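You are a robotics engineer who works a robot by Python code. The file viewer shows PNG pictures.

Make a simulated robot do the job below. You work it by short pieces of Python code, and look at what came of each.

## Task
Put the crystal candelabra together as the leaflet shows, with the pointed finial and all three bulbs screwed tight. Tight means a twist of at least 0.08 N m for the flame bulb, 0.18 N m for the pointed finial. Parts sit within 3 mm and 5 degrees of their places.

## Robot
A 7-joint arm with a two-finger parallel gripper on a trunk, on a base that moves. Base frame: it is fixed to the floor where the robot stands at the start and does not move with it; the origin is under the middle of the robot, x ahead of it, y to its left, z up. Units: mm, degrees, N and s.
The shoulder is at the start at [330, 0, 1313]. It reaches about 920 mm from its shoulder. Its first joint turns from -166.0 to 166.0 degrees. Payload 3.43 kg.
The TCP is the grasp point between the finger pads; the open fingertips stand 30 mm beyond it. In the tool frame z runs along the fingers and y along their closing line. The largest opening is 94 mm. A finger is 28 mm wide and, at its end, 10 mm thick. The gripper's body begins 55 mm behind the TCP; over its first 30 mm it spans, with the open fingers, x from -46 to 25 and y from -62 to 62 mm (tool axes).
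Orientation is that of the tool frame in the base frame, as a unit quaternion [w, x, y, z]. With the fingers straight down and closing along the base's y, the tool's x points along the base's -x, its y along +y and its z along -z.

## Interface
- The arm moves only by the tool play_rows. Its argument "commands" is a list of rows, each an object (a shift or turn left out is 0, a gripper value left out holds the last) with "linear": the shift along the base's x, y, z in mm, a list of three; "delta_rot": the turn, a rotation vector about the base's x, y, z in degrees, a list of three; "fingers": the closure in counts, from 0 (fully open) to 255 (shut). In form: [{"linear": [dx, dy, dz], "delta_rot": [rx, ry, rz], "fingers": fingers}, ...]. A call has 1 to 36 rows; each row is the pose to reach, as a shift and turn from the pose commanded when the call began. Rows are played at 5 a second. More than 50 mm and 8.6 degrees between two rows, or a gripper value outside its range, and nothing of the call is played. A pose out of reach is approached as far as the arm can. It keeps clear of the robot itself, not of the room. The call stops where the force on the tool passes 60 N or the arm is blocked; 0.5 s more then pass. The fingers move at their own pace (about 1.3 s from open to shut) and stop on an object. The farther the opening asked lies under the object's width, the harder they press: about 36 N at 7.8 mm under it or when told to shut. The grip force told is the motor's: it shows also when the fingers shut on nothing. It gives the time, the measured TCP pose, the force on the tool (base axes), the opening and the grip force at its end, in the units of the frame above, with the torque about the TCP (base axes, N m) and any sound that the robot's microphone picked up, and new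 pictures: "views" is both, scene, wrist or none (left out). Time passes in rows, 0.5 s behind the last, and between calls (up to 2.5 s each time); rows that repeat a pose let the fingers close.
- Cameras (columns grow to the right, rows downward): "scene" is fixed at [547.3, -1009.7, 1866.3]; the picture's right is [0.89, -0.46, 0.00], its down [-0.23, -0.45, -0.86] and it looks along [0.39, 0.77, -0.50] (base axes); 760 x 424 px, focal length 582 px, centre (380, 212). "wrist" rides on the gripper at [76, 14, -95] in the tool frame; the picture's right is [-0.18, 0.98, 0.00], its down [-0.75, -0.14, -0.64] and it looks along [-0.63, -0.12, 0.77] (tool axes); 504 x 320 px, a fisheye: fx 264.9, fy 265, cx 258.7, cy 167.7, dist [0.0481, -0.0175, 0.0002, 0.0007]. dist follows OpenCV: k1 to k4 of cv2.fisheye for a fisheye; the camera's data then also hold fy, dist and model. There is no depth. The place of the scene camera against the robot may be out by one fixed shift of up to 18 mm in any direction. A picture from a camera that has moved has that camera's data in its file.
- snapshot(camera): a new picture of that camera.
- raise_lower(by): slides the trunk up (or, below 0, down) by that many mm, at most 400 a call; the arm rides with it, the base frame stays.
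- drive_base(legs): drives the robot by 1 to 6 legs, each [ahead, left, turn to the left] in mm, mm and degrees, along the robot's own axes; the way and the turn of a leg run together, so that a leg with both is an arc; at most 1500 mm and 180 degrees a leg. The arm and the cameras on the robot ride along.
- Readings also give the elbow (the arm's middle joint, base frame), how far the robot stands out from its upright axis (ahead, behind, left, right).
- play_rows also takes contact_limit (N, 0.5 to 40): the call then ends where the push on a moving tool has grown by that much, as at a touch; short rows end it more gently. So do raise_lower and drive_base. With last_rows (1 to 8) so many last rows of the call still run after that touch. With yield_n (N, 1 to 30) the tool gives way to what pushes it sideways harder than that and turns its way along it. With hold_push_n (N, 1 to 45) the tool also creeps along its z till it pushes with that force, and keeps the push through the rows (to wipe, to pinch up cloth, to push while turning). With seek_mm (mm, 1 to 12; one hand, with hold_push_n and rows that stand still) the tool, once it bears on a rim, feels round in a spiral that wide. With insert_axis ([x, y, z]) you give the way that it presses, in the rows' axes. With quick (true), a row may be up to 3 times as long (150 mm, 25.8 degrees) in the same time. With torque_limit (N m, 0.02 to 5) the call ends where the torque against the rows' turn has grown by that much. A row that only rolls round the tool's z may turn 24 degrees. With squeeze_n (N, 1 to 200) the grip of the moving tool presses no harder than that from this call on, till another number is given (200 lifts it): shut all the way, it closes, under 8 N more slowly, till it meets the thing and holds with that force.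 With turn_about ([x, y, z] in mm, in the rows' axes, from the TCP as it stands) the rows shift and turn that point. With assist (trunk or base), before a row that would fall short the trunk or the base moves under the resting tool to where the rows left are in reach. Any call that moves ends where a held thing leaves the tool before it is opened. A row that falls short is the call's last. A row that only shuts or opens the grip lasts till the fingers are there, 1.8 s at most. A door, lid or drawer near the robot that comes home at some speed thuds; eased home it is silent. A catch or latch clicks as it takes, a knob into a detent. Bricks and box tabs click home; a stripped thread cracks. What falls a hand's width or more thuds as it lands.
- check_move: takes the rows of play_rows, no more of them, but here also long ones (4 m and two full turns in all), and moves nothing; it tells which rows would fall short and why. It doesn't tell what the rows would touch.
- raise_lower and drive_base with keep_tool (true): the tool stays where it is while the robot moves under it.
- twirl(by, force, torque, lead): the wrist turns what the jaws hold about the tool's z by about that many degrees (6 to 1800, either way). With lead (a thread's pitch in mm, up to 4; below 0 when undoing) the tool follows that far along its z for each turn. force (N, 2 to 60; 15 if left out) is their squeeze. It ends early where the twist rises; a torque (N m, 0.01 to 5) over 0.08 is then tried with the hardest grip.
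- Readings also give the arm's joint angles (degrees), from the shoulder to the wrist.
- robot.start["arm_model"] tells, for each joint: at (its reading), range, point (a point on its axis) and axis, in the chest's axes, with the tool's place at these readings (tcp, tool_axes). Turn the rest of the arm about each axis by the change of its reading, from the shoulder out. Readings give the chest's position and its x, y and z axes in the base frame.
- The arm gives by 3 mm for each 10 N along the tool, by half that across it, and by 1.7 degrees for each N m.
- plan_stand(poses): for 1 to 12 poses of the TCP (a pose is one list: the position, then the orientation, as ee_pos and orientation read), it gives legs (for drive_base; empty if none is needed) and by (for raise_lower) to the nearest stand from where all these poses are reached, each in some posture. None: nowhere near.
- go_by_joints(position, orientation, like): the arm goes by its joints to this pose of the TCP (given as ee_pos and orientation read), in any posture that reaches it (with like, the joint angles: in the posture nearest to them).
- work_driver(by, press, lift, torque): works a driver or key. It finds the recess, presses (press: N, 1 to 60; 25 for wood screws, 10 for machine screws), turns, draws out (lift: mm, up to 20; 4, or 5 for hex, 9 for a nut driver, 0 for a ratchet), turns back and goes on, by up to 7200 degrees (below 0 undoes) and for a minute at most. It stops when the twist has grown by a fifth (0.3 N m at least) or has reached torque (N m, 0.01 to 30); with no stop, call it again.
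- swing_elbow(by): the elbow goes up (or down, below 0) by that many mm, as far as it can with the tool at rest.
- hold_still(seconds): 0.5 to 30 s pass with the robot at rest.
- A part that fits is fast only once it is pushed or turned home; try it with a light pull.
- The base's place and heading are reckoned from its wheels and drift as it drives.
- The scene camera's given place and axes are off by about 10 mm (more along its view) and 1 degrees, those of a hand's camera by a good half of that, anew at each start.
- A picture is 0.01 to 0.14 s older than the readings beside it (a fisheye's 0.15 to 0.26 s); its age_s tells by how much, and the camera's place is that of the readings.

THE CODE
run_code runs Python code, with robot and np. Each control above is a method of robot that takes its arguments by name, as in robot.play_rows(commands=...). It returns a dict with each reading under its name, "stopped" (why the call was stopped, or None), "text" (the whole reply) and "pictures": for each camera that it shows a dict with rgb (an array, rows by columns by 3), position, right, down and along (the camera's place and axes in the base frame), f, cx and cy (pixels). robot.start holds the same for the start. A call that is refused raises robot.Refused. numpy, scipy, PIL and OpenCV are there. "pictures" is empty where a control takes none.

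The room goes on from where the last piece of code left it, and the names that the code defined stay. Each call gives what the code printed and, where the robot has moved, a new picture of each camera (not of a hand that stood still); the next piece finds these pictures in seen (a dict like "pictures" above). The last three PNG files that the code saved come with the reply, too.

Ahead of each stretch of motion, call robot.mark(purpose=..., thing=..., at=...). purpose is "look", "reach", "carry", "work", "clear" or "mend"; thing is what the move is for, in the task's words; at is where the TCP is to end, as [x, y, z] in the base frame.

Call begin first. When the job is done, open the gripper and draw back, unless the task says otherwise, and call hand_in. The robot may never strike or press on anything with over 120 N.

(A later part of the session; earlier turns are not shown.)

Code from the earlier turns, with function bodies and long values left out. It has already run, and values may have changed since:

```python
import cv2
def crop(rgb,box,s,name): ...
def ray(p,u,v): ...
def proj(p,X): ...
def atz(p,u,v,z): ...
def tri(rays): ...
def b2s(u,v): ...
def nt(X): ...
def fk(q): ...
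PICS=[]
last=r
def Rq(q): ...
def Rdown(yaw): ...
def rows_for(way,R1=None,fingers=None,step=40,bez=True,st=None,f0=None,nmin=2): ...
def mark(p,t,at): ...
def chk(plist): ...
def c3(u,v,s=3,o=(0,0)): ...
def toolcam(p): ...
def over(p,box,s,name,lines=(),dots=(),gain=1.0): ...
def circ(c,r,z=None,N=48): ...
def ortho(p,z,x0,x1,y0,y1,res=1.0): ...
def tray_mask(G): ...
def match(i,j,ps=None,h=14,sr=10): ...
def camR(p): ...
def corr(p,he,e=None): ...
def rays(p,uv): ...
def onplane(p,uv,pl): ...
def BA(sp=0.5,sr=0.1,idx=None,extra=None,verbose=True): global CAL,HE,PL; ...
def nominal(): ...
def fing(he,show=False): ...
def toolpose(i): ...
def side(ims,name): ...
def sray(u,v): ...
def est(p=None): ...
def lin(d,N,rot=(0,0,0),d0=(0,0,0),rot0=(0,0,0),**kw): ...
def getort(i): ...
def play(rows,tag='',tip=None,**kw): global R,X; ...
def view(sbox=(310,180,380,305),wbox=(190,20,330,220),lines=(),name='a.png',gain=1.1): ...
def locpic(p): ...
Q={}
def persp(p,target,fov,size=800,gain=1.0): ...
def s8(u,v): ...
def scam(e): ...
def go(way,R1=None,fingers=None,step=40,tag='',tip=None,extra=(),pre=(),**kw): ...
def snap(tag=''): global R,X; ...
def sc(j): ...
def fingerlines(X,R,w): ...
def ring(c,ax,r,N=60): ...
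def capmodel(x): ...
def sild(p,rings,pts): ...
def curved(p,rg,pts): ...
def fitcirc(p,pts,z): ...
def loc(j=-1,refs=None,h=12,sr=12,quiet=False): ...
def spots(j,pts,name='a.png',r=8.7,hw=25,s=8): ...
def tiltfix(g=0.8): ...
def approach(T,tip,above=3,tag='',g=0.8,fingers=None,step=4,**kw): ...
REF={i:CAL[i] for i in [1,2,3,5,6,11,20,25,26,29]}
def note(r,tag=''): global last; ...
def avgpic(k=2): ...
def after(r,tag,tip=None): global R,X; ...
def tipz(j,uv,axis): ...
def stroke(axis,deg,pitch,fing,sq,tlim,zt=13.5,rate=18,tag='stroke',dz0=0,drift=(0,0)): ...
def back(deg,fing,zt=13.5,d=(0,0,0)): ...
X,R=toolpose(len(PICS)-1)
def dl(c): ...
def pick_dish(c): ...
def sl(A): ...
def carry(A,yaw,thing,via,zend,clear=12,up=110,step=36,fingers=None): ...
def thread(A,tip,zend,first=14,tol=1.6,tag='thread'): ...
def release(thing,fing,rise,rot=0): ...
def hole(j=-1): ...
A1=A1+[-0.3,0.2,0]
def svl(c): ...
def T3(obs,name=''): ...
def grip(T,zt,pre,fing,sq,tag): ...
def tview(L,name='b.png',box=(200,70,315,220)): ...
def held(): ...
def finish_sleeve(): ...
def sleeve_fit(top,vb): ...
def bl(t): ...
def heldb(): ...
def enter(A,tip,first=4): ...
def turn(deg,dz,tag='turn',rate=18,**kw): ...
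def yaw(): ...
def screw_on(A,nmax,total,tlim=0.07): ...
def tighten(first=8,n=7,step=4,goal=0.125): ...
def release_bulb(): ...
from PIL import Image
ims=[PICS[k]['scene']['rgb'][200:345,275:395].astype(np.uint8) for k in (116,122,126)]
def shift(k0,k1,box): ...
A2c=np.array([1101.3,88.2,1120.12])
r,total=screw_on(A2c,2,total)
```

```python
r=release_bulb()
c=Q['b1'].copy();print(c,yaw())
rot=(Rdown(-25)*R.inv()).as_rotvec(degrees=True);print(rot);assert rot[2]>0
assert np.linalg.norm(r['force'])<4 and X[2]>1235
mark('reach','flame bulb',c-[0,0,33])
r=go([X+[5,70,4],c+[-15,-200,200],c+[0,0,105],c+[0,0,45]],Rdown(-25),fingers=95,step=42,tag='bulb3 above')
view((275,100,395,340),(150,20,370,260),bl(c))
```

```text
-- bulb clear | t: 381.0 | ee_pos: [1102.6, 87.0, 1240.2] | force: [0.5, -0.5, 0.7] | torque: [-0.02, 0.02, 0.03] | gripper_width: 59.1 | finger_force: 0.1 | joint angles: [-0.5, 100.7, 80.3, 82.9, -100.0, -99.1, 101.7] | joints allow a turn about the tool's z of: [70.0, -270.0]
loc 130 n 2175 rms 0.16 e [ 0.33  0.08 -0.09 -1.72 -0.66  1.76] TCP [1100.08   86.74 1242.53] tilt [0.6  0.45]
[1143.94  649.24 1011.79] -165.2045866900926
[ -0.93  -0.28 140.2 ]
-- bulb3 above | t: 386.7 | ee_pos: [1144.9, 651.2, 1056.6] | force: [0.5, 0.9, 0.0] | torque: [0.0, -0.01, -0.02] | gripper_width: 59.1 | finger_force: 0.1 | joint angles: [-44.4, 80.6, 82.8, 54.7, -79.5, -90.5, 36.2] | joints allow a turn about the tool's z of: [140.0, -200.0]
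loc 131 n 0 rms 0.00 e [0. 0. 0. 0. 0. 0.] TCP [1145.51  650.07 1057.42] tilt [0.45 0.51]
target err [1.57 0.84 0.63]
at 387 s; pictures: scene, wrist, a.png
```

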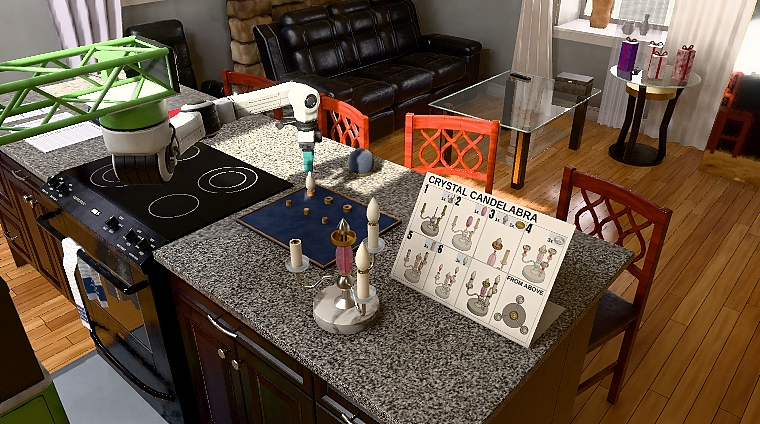

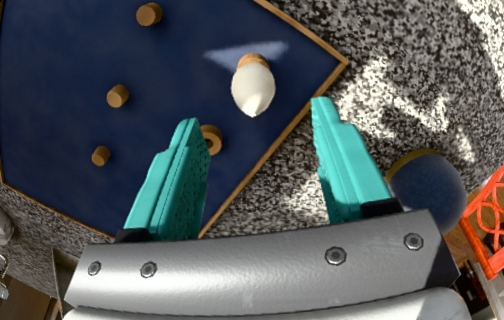

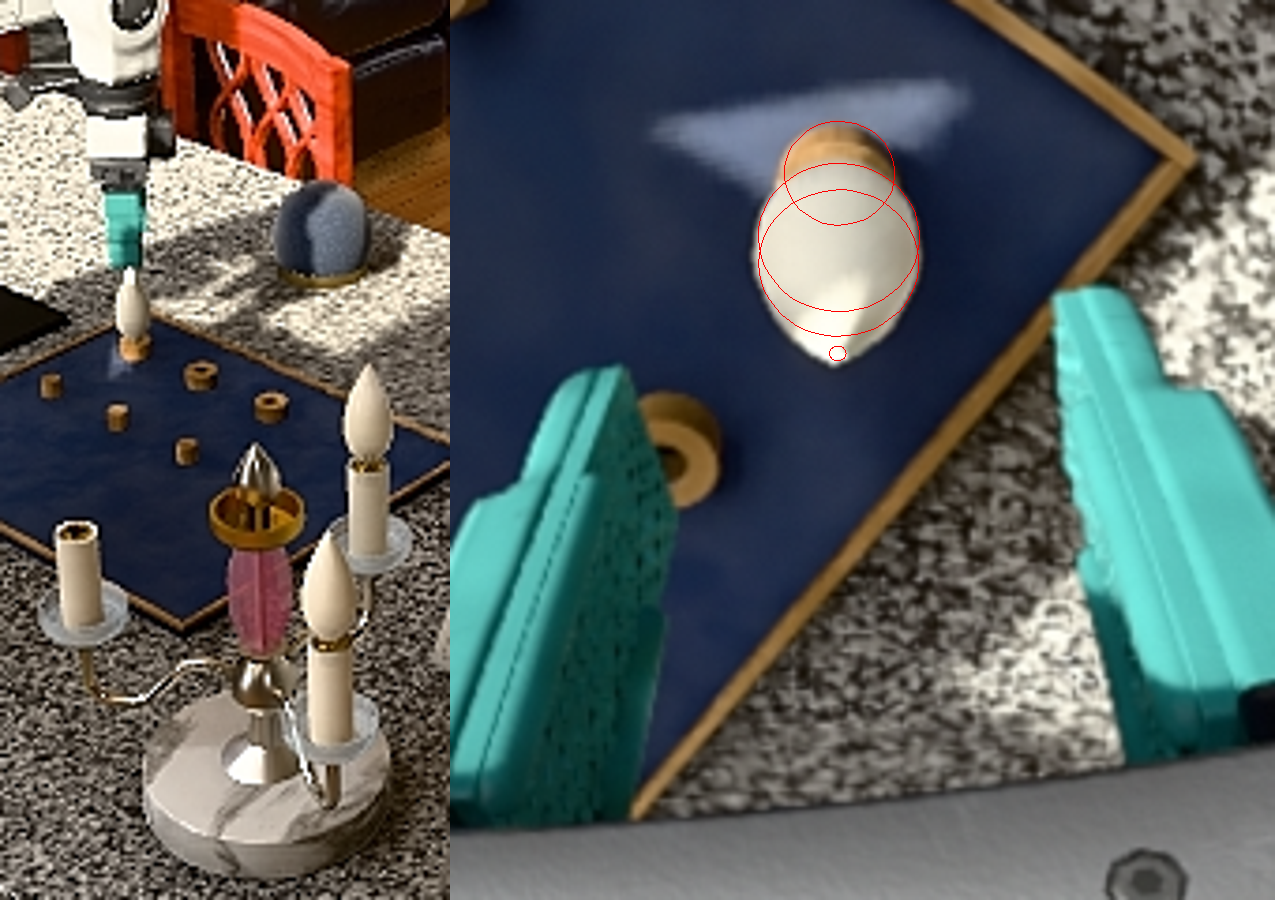

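```python
REF[131]=CAL[131]
c=c+[0.4,-0.5,0]
r=go([c+[0,0,15],c+[0,0,-27]],Rdown(-25),fingers=110,step=20,tag='bulb3 down')
view((275,100,375,240),(150,20,370,260),bl(c))
```

```text
-- bulb3 down | t: 388.7 | ee_pos: [1143.5, 649.1, 984.5] | force: [0.1, 0.3, 0.7] | torque: [0.02, -0.01, 0.01] | gripper_width: 54.9 | finger_force: 0.0 | joint angles: [-43.4, 74.4, 83.8, 51.5, -75.6, -85.6, 37.9] | joints allow a turn about the tool's z of: [140.0, -210.0]
loc 132 n 6 rms 0.11 e [-0.01  0.   -0.01  0.32 -0.74 -0.01] TCP [1143.81  649.06  984.56] tilt [0.07 0.03]
target err [-0.53  0.32 -0.24]
at 389 s; pictures: scene, wrist, a.png
```

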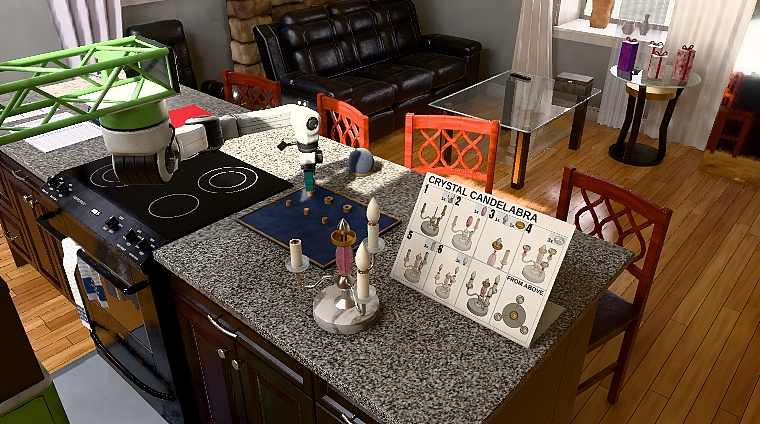

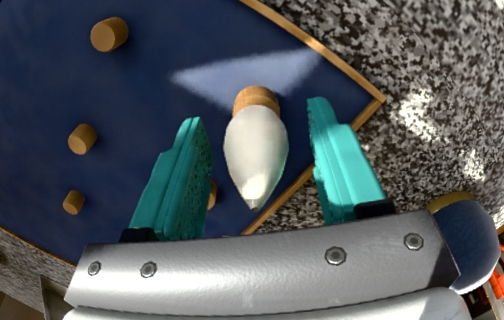

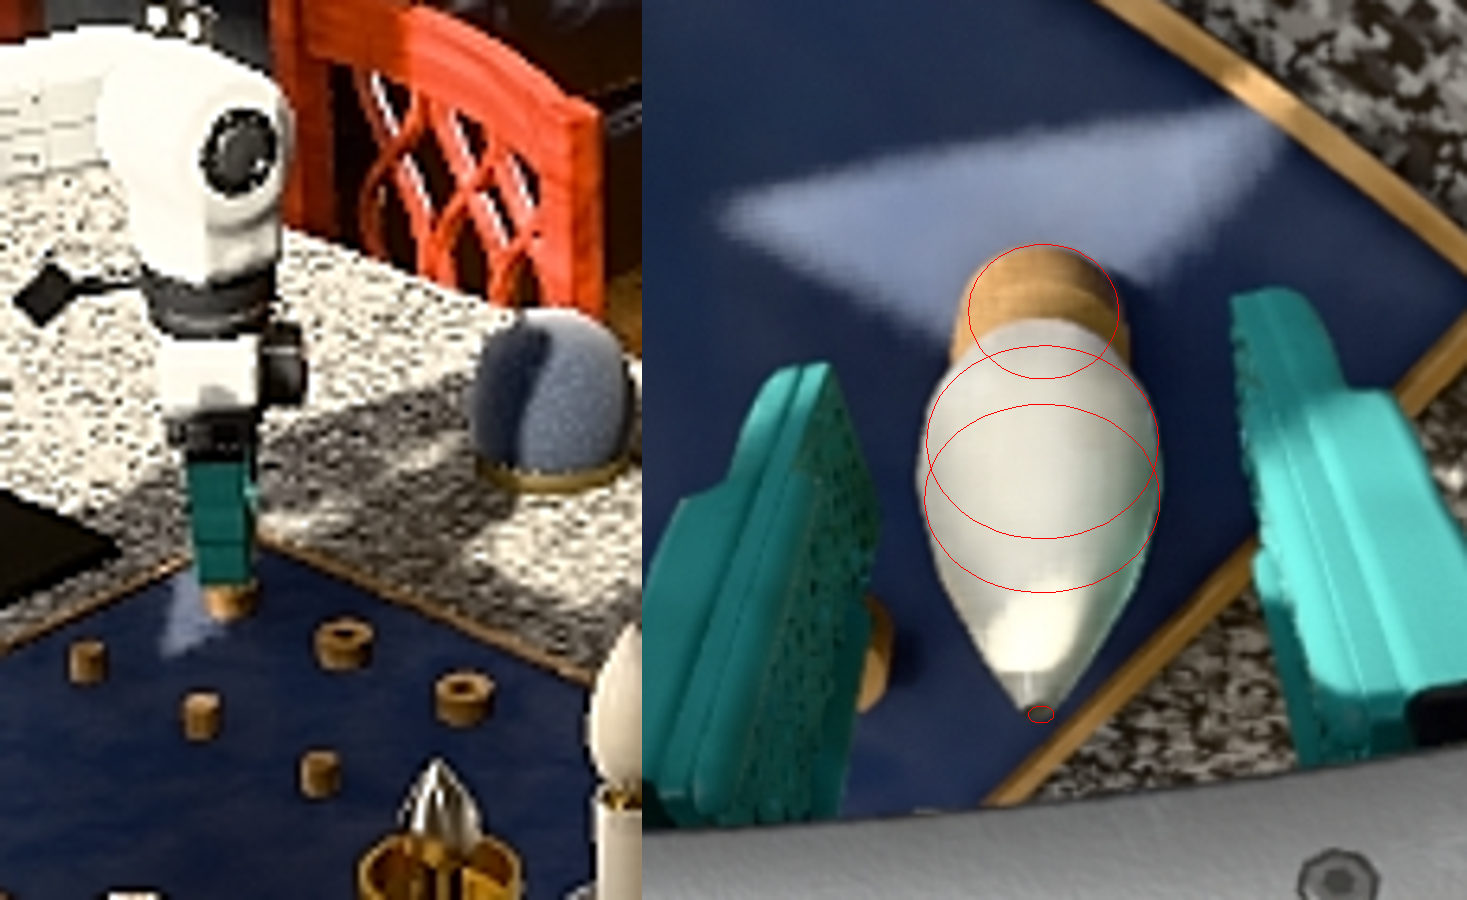

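```python
c=c+[-0.5,-0.5,0]
REF[132]=CAL[132]
r=grip(c-[0,0,45],12,135,182,10,'bulb')
view((275,120,355,220),(170,60,350,240),bl(c))
```

```text
ERR [ 0.01 -0.83 -5.76]
-- bulb grip | t: 391.0 | ee_pos: [1144.5, 648.9, 977.4] | force: [-0.3, -0.2, 2.5] | torque: [-0.02, 0.03, -0.03] | gripper_width: 31.0 | finger_force: 9.2 | joint angles: [-42.9, 74.4, 84.9, 50.3, -76.9, -84.7, 38.4] | joints allow a turn about the tool's z of: [140.0, -210.0]
loc 133 n 11 rms 0.12 e [-0.01 -0.01 -0.02  0.4  -1.59  0.53] TCP [1145.6   648.27  979.08] tilt [ 0.06 -0.34]
tip [1145.61  648.2   967.08]
in tool [ 1.62 -0.71 12.29]
at 391 s; pictures: scene, wrist, a.png
```

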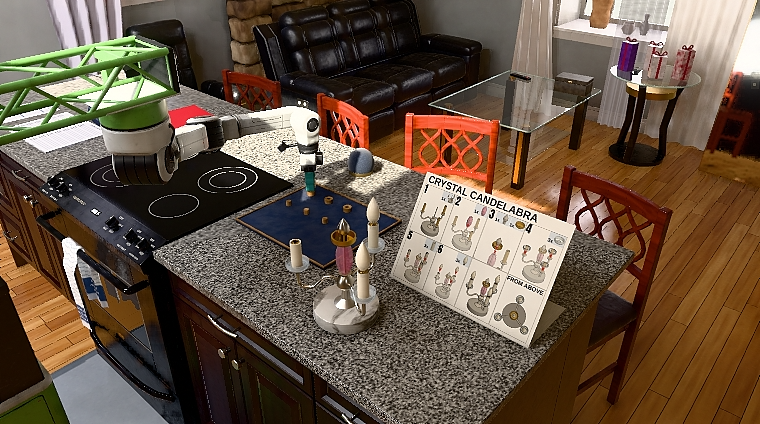

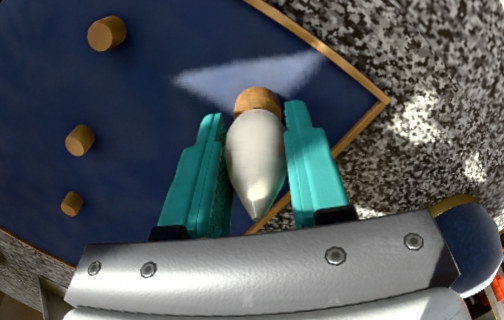

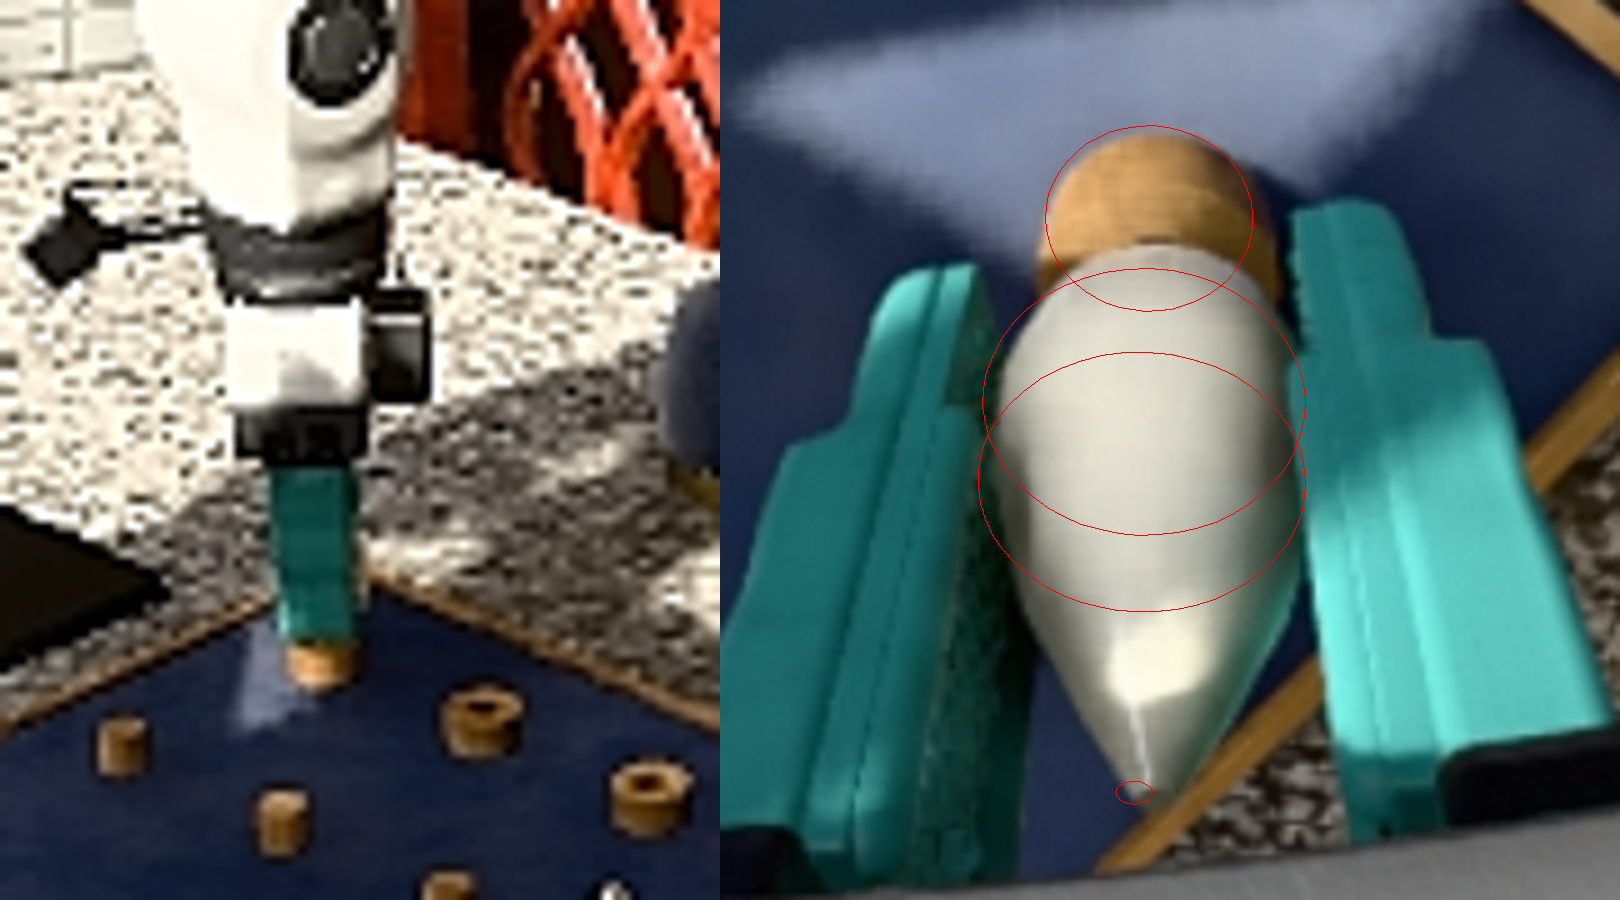

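```python
TIP=np.array([0.9,-0.1,54.4])
r=carry(A1,38,'flame bulb',[(1020,360,1225)],1158,fingers=190,up=130,clear=14)
view((260,170,340,310),(170,20,350,240),[circ(A1,13.4),circ(A1,13.4,1050)]+heldb())
```

```text
-- flame bulb above | t: 397.4 | ee_pos: [904.4, 101.6, 1187.6] | force: [-0.2, -0.5, -0.4] | torque: [0.02, -0.01, -0.01] | gripper_width: 31.0 | finger_force: 9.0 | joint angles: [-7.4, 104.1, 83.7, 123.1, -105.1, -85.4, -133.0] | joints allow a turn about the tool's z of: [310.0, -40.0]
loc 134 n 1511 rms 0.16 e [-0.01 -0.1  -0.06 -1.71  0.06 -0.14] TCP [ 903.28  100.79 1187.72] tilt [ 0.26 -0.28]
tip [ 902.87   99.9  1133.32]
target err [-0.35  0.9  -1.08]
at 397 s; pictures: scene, wrist, a.png
```

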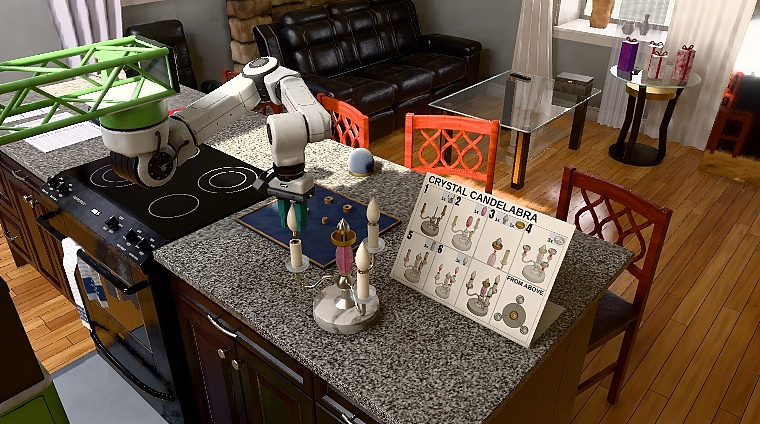

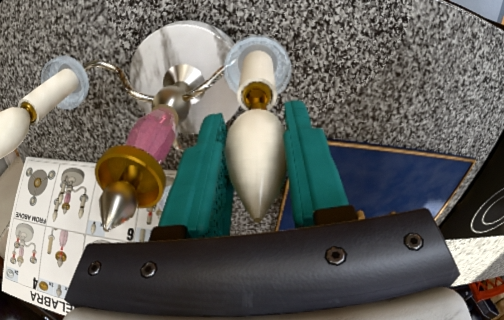

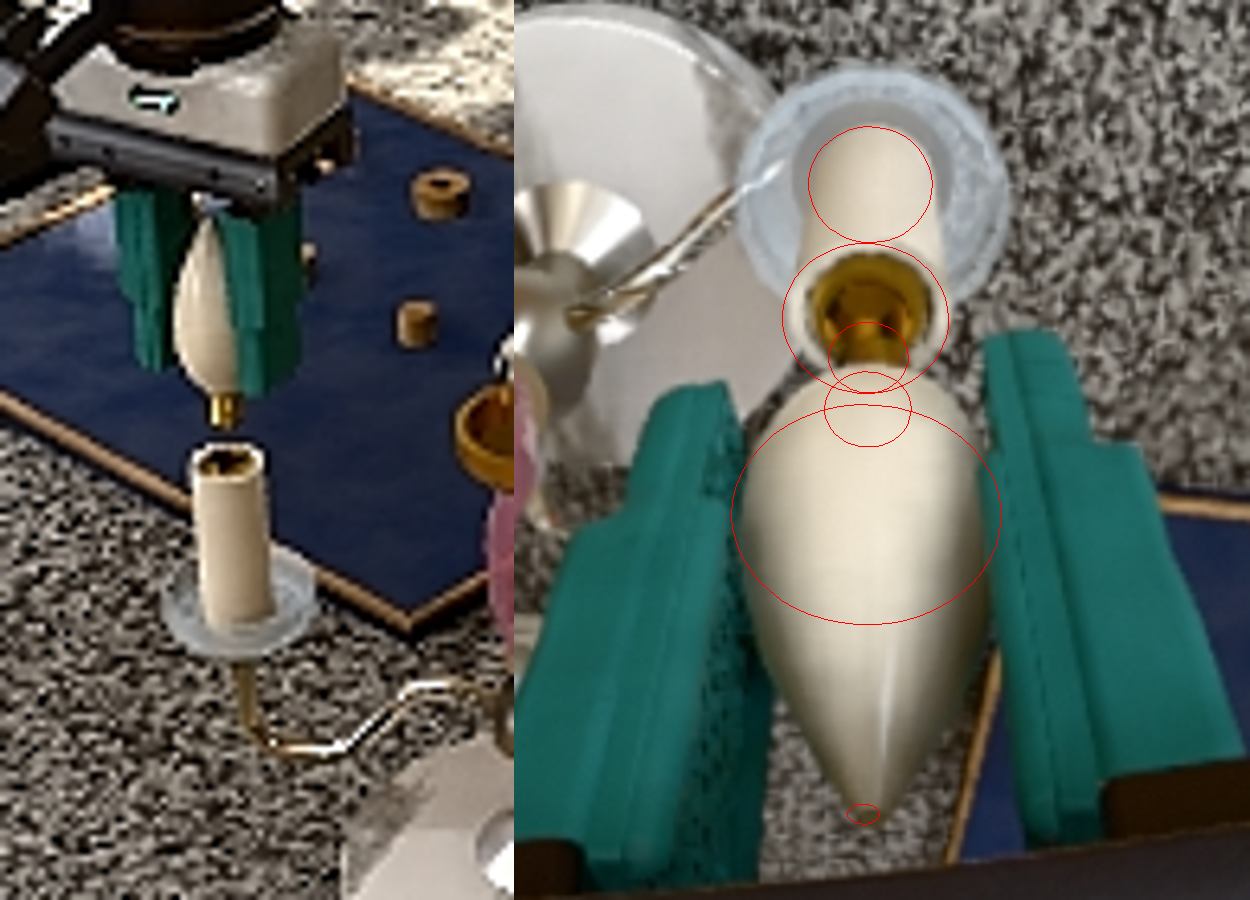

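```python
A1b=A1+R.apply([0.7,0.6,0])*[1,1,0];print(A1b)
r=enter(A1b,TIP,5)
view((260,170,340,310),(170,20,350,240),[circ(A1b,13.4),circ(A1b,13.4,1050)]+heldb())
```

```text
[ 902.06   99.3  1120.4 ]
-- bulb near | t: 398.2 | ee_pos: [903.0, 100.7, 1178.3] | force: [-0.6, 0.0, -0.2] | torque: [0.01, 0.01, 0.0] | gripper_width: 31.0 | finger_force: 8.8 | joint angles: [-6.7, 103.4, 85.0, 123.3, -104.0, -84.8, -133.6] | joints allow a turn about the tool's z of: [310.0, -40.0]
loc 135 n 1502 rms 0.15 e [-0.05  0.02 -0.03  0.56  0.52  2.22] TCP [ 902.96  100.45 1179.49] tilt [ 0.04 -0.  ]
tip [ 902.35   99.82 1125.09]
ERR [-0.29 -0.51 -4.69] in tool [ 0.55 -0.22  4.69]
-- bulb in | t: 399.5 | ee_pos: [903.1, 99.3, 1168.4] | force: [0.2, -2.0, 4.1] | torque: [0.05, 0.0, -0.02] | gripper_width: 31.0 | finger_force: 9.3 | joint angles: [-6.5, 102.8, 86.0, 123.6, -103.0, -84.2, -133.8] | joints allow a turn about the tool's z of: [310.0, -40.0]
loc 136 n 1465 rms 0.15 e [ 0.   -0.16 -0.1   0.08  0.16  0.71] TCP [ 902.39   99.73 1169.68] tilt [ 0.03 -0.12]
tip [ 901.76   98.99 1115.28]
at 400 s; pictures: scene, wrist, a.png
```

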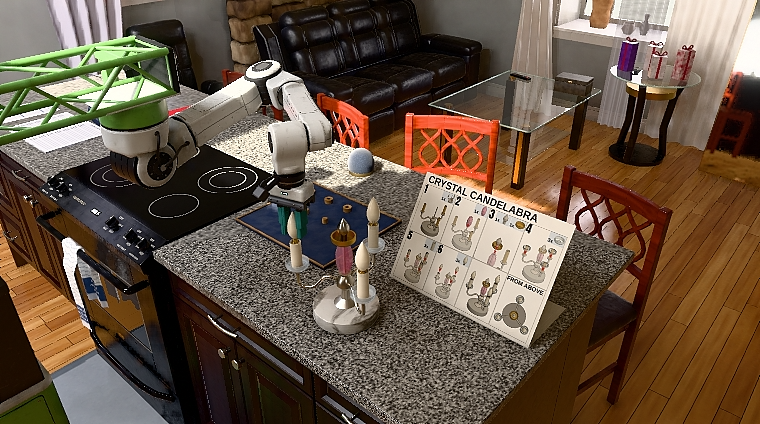

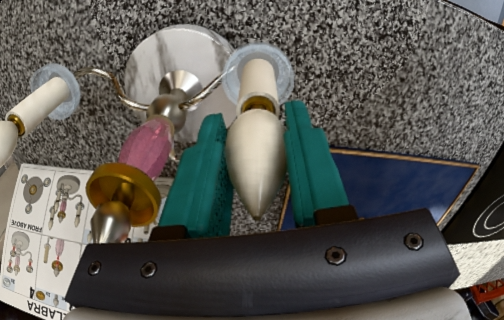

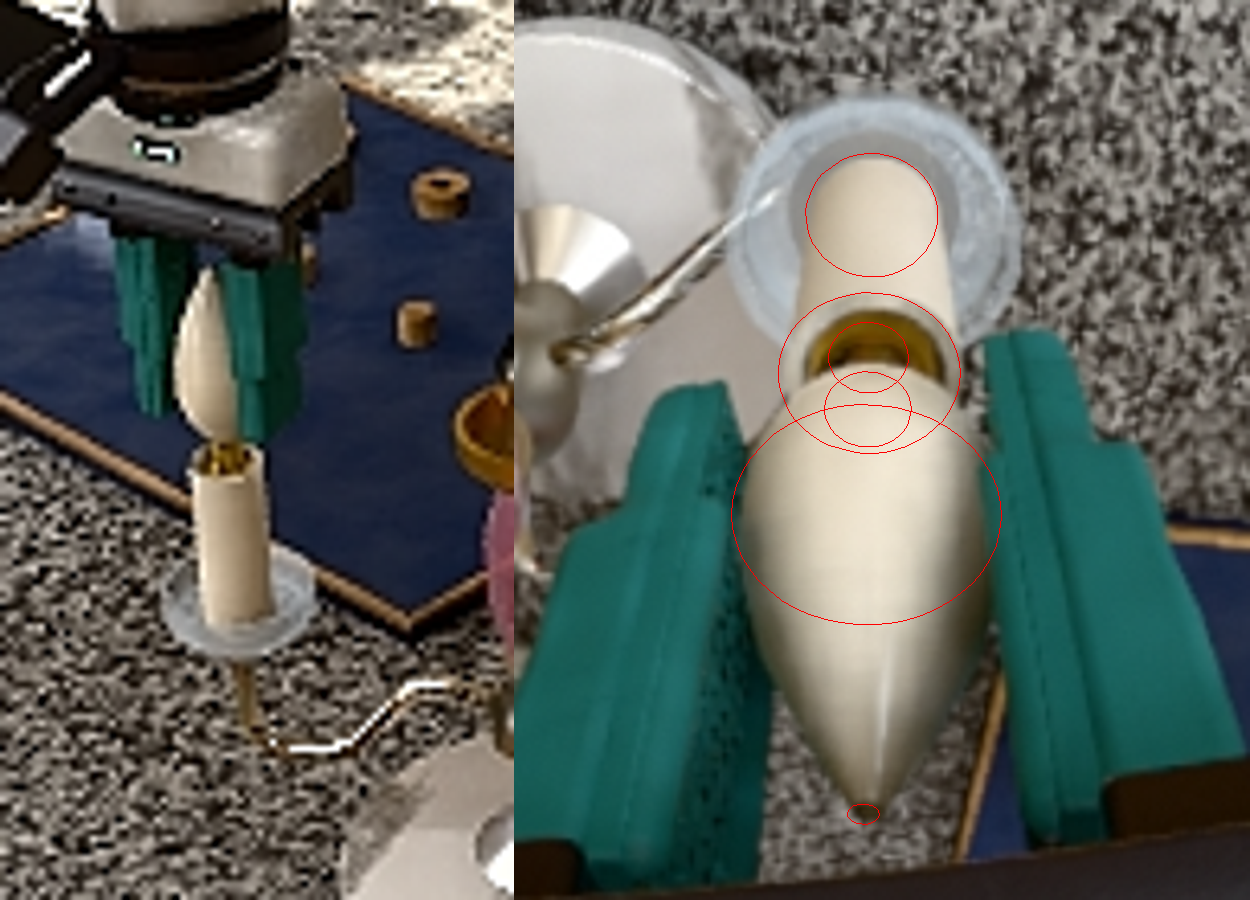

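```python
mark('work','flame bulb',A1b+[0,0,40])
r=turn(135,1.0)
if np.linalg.norm(r['force'][:2])<6 and abs(r['torque'][2])<0.07:
    r=turn(135,0.3 if r['force'][2]>6.5 else (0.9 if r['force'][2]>1.5 else 1.8))
view((260,170,340,310),(170,20,350,240),[circ(A1b,13.4),circ(A1b,13.4,1050)]+heldb())
```

```text
-- turn | t: 401.7 | ee_pos: [903.8, 99.4, 1167.4] | force: [3.4, 6.4, 3.9] | torque: [0.07, -0.12, 0.01] | gripper_width: 31.1 | finger_force: 9.4 | joint angles: [-4.3, 92.6, 79.5, 123.4, -97.7, -95.9, -1.7] | joints allow a turn about the tool's z of: [170.0, -170.0]
loc 137 n 381 rms 0.22 e [-0.06 -0.1   0.4   0.58 -0.36 -0.61] TCP [ 902.51   99.86 1168.31] tilt [0.4  0.34]
tip [ 902.9   101.09 1113.92]
at 402 s; pictures: scene, wrist, a.png
```

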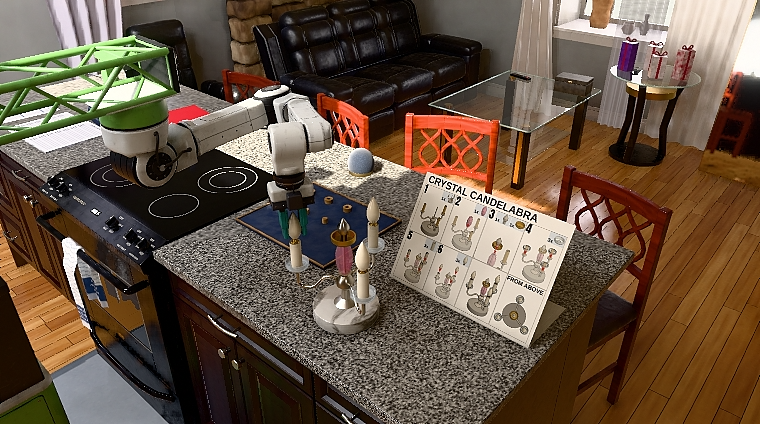

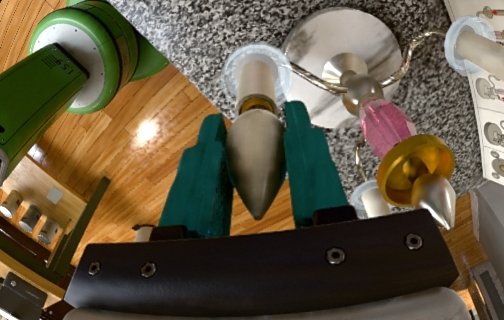

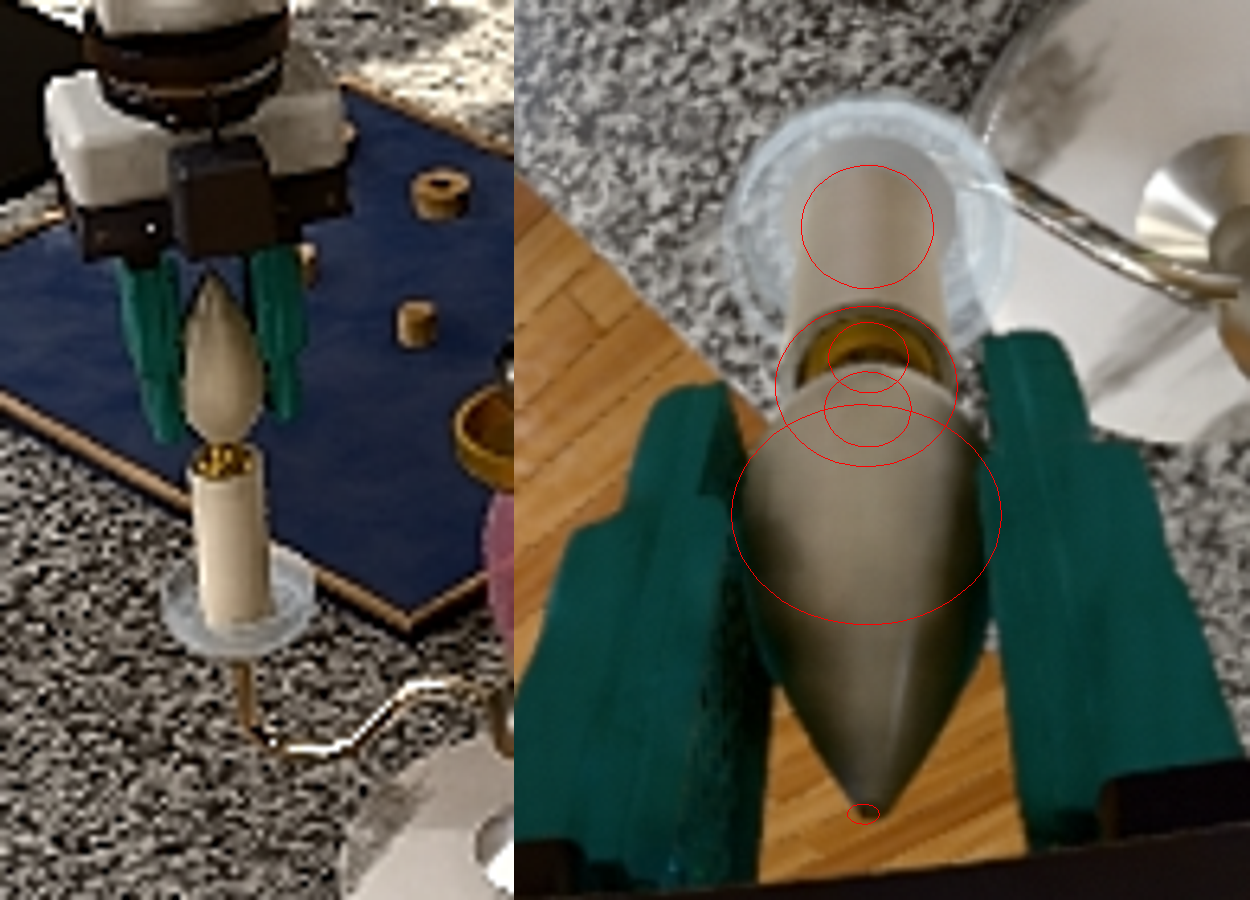

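```python
TIP=np.array([-0.3,-0.1,54.4])
f=np.array(last['force'])*[0.19,0.19,0]
rows=lin(f+[0,0,-0.1],1,(0,0,-12))+lin(f+[0,0,-0.9],7,(0,0,-135),d0=f+[0,0,-0.1],rot0=(0,0,-12))
r=play(rows,'turn',tip=TIP,turn_about=[float(x) for x in R.apply(TIP*[1,1,0])])
view((260,170,340,310),(170,20,350,240),[circ(A1b,13.4),circ(A1b,13.4,1050)]+heldb())
k=len(PICS)-1;print(shift(131,k,(366,200,382,250)),shift(131,k,(355,250,371,298)),shift(131,k,(333,228,353,272)),shift(131,k,(314,300,356,334)))
```

```text
-- turn | t: 403.8 | ee_pos: [901.3, 98.1, 1166.8] | force: [1.3, 3.1, 3.3] | torque: [0.04, 0.08, 0.03] | gripper_width: 30.8 | finger_force: 8.8 | joint angles: [-3.7, 89.5, 77.4, 123.5, -96.2, -98.9, 133.1] | joints allow a turn about the tool's z of: [40.0, -310.0]
loc 138 n 1145 rms 0.14 e [0.12 0.12 1.36 1.6  1.24 1.3 ] TCP [ 902.     99.3  1167.69] tilt [0.28 0.13]
tip [ 902.16   99.72 1113.29]
[-0.05 -0.01  0.95] [-0.07 -0.05  0.95] [-0.08 -0.05  0.88] [-0.08  0.01  0.98]
at 404 s; pictures: scene, wrist, a.png
```

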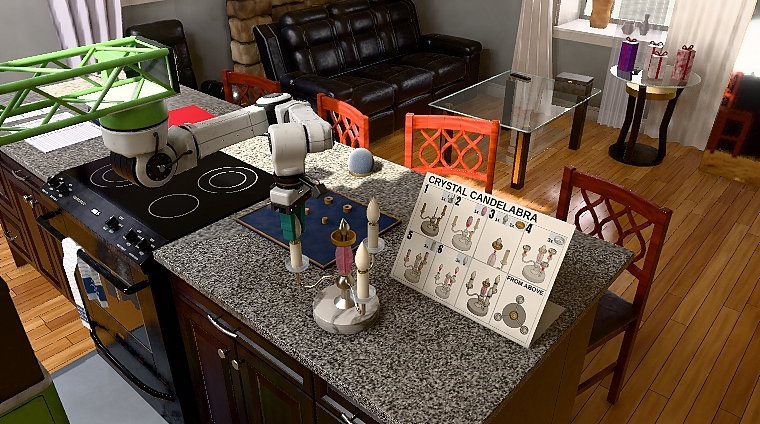

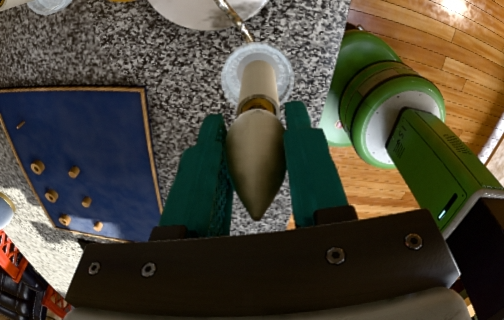

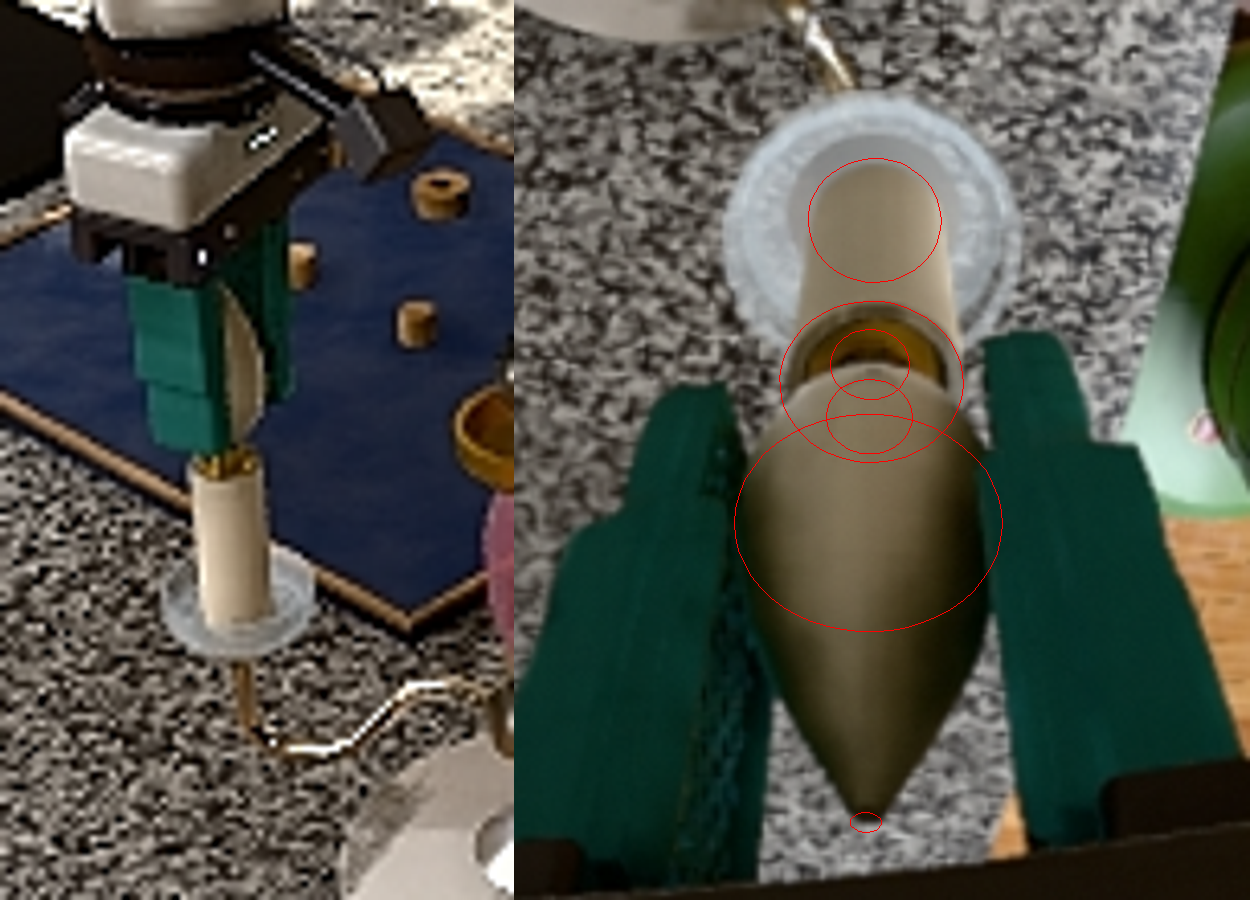

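```python
A1c=np.array([902.4,100.0,1120.4])
r,total=screw_on(A1c,3,267)
view((260,170,340,310),(170,20,350,240),[circ(A1c,13.4),circ(A1c,13.4,1050)]+heldb())
k=len(PICS)-1;print(shift(131,k,(366,200,382,250)),shift(131,k,(355,250,371,298)),shift(131,k,(333,228,353,272)),shift(131,k,(314,300,356,334)))
```

```text
-- wind back | t: 407.9 | ee_pos: [901.7, 98.1, 1166.7] | force: [-0.8, 0.1, 0.8] | torque: [-0.01, -0.03, 0.01] | gripper_width: 42.4 | finger_force: 0.1 | joint angles: [-6.4, 106.4, 88.8, 123.6, -104.6, -80.1, -133.3] | joints allow a turn about the tool's z of: [310.0, -40.0]
loc 139 n 1549 rms 0.16 e [-0.03 -0.24 -2.65 -1.21  4.93 -0.63] TCP [ 901.68   98.38 1166.39] tilt [0.09 0.  ]
tip [ 901.7    98.38 1154.39]
-- stroke | t: 413.1 | ee_pos: [901.3, 99.2, 1163.8] | force: [-4.5, 3.8, 0.0] | torque: [-0.02, 0.09, 0.01] | gripper_width: 31.0 | finger_force: 9.5 | joint angles: [-4.4, 90.8, 78.7, 123.7, -97.0, -97.0, 133.4] | joints allow a turn about the tool's z of: [40.0, -310.0]
loc 140 n 1063 rms 0.14 e [ 0.11 -0.2   3.64  2.66  2.12  0.82] TCP [ 900.32  100.53 1165.07] tilt [0.17 0.05]
tip [ 900.36  100.54 1153.07]
TOTAL 533.7
-- wind back | t: 417.0 | ee_pos: [902.9, 99.9, 1164.7] | force: [0.0, -0.1, 0.2] | torque: [0.0, 0.01, -0.04] | gripper_width: 41.8 | finger_force: 0.0 | joint angles: [-6.5, 106.6, 88.9, 123.7, -104.7, -80.2, -133.0] | joints allow a turn about the tool's z of: [310.0, -40.0]
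loc 141 n 1582 rms 0.16 e [-0.15 -0.04 -3.98 -1.18  5.78  0.48] TCP [ 902.71   99.9  1165.23] tilt [0.09 0.05]
tip [ 902.73   99.91 1153.23]
-- stroke | t: 422.1 | ee_pos: [899.5, 100.9, 1162.1] | force: [-2.7, 5.5, -0.2] | torque: [0.09, 0.02, 0.03] | gripper_width: 30.9 | finger_force: 9.1 | joint angles: [-4.6, 91.1, 79.1, 124.1, -96.9, -96.5, 133.4] | joints allow a turn about the tool's z of: [40.0, -310.0]
loc 142 n 1058 rms 0.14 e [0.34 0.18 4.26 4.78 2.98 0.07] TCP [ 899.54  101.56 1163.31] tilt [-0.02  0.28]
tip [ 899.53  101.62 1151.31]
TOTAL 800.1
[-1.13 -0.28  0.87] [-0.43 -0.86  0.82] [-0.93 -0.12  0.78] [-0.59 -0.3   0.91]
at 422 s; pictures: scene, wrist, a.png
```

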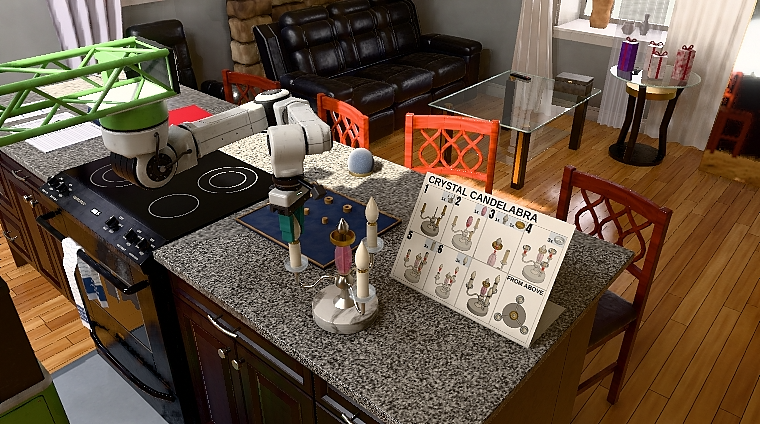

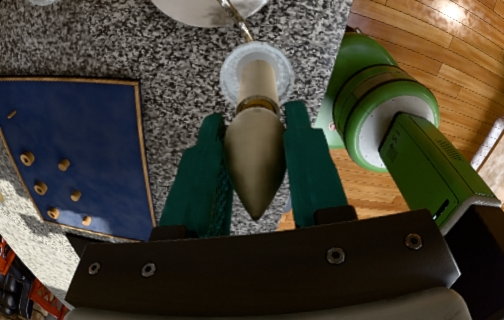

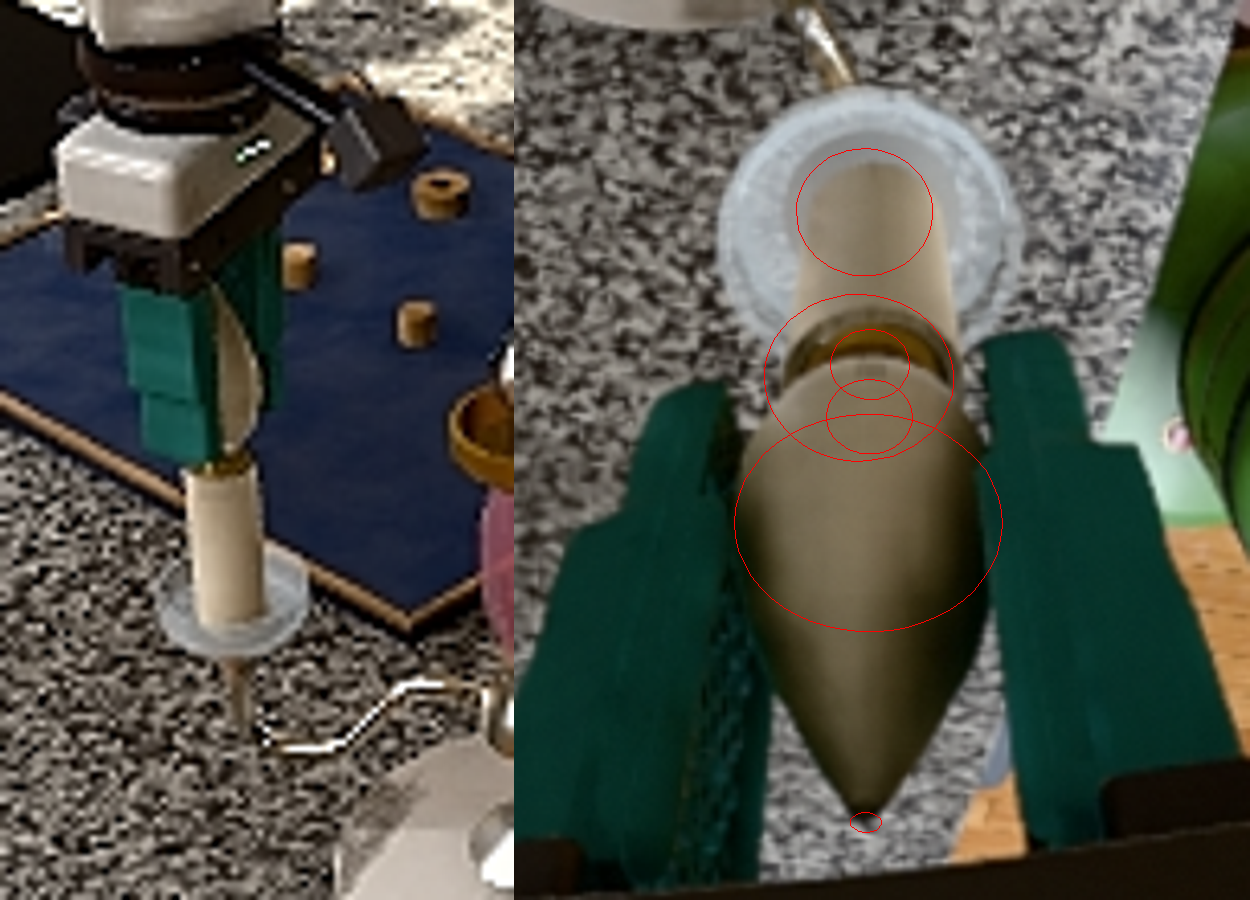

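```python
rows=[dict(linear=[0,0,0],fingers=122)]+lin((-1.5,1,0),14,(0,0,290),fingers=122)
r=play(rows,'wind back',tip=(0,0,12))
A1d=np.array([900.0,101.5,1120.4])
view((260,170,340,310),(170,20,350,240),[circ(A1d,13.4),circ(A1d,13.4,1050),circ(A1d,16,1152),circ(A1d,1.3,1196)])
k=len(PICS)-1;print(shift(131,k,(366,200,382,250)),shift(131,k,(355,250,371,298)),shift(131,k,(333,228,353,272)),shift(131,k,(314,300,356,334)))
```

```text
-- wind back | t: 426.6 | ee_pos: [900.7, 99.9, 1162.7] | force: [0.2, 0.7, 0.0] | torque: [-0.02, 0.0, 0.0] | gripper_width: 48.9 | finger_force: 0.0 | joint angles: [-7.0, 108.9, 90.7, 124.3, -105.6, -76.8, -152.8] | joints allow a turn about the tool's z of: [330.0, -20.0]
loc 143 n 615 rms 0.18 e [ 0.48 -0.16 -2.69 -3.14  2.36 -0.02] TCP [ 899.93  100.6  1163.09] tilt [0.1  0.22]
tip [ 899.95  100.65 1151.09]
[-1.86 -0.6   0.87] [-0.26 -1.01  0.84] [-1.09 -0.14  0.74] [-0.7  -0.39  0.9 ]
at 427 s; pictures: scene, wrist, a.png
```

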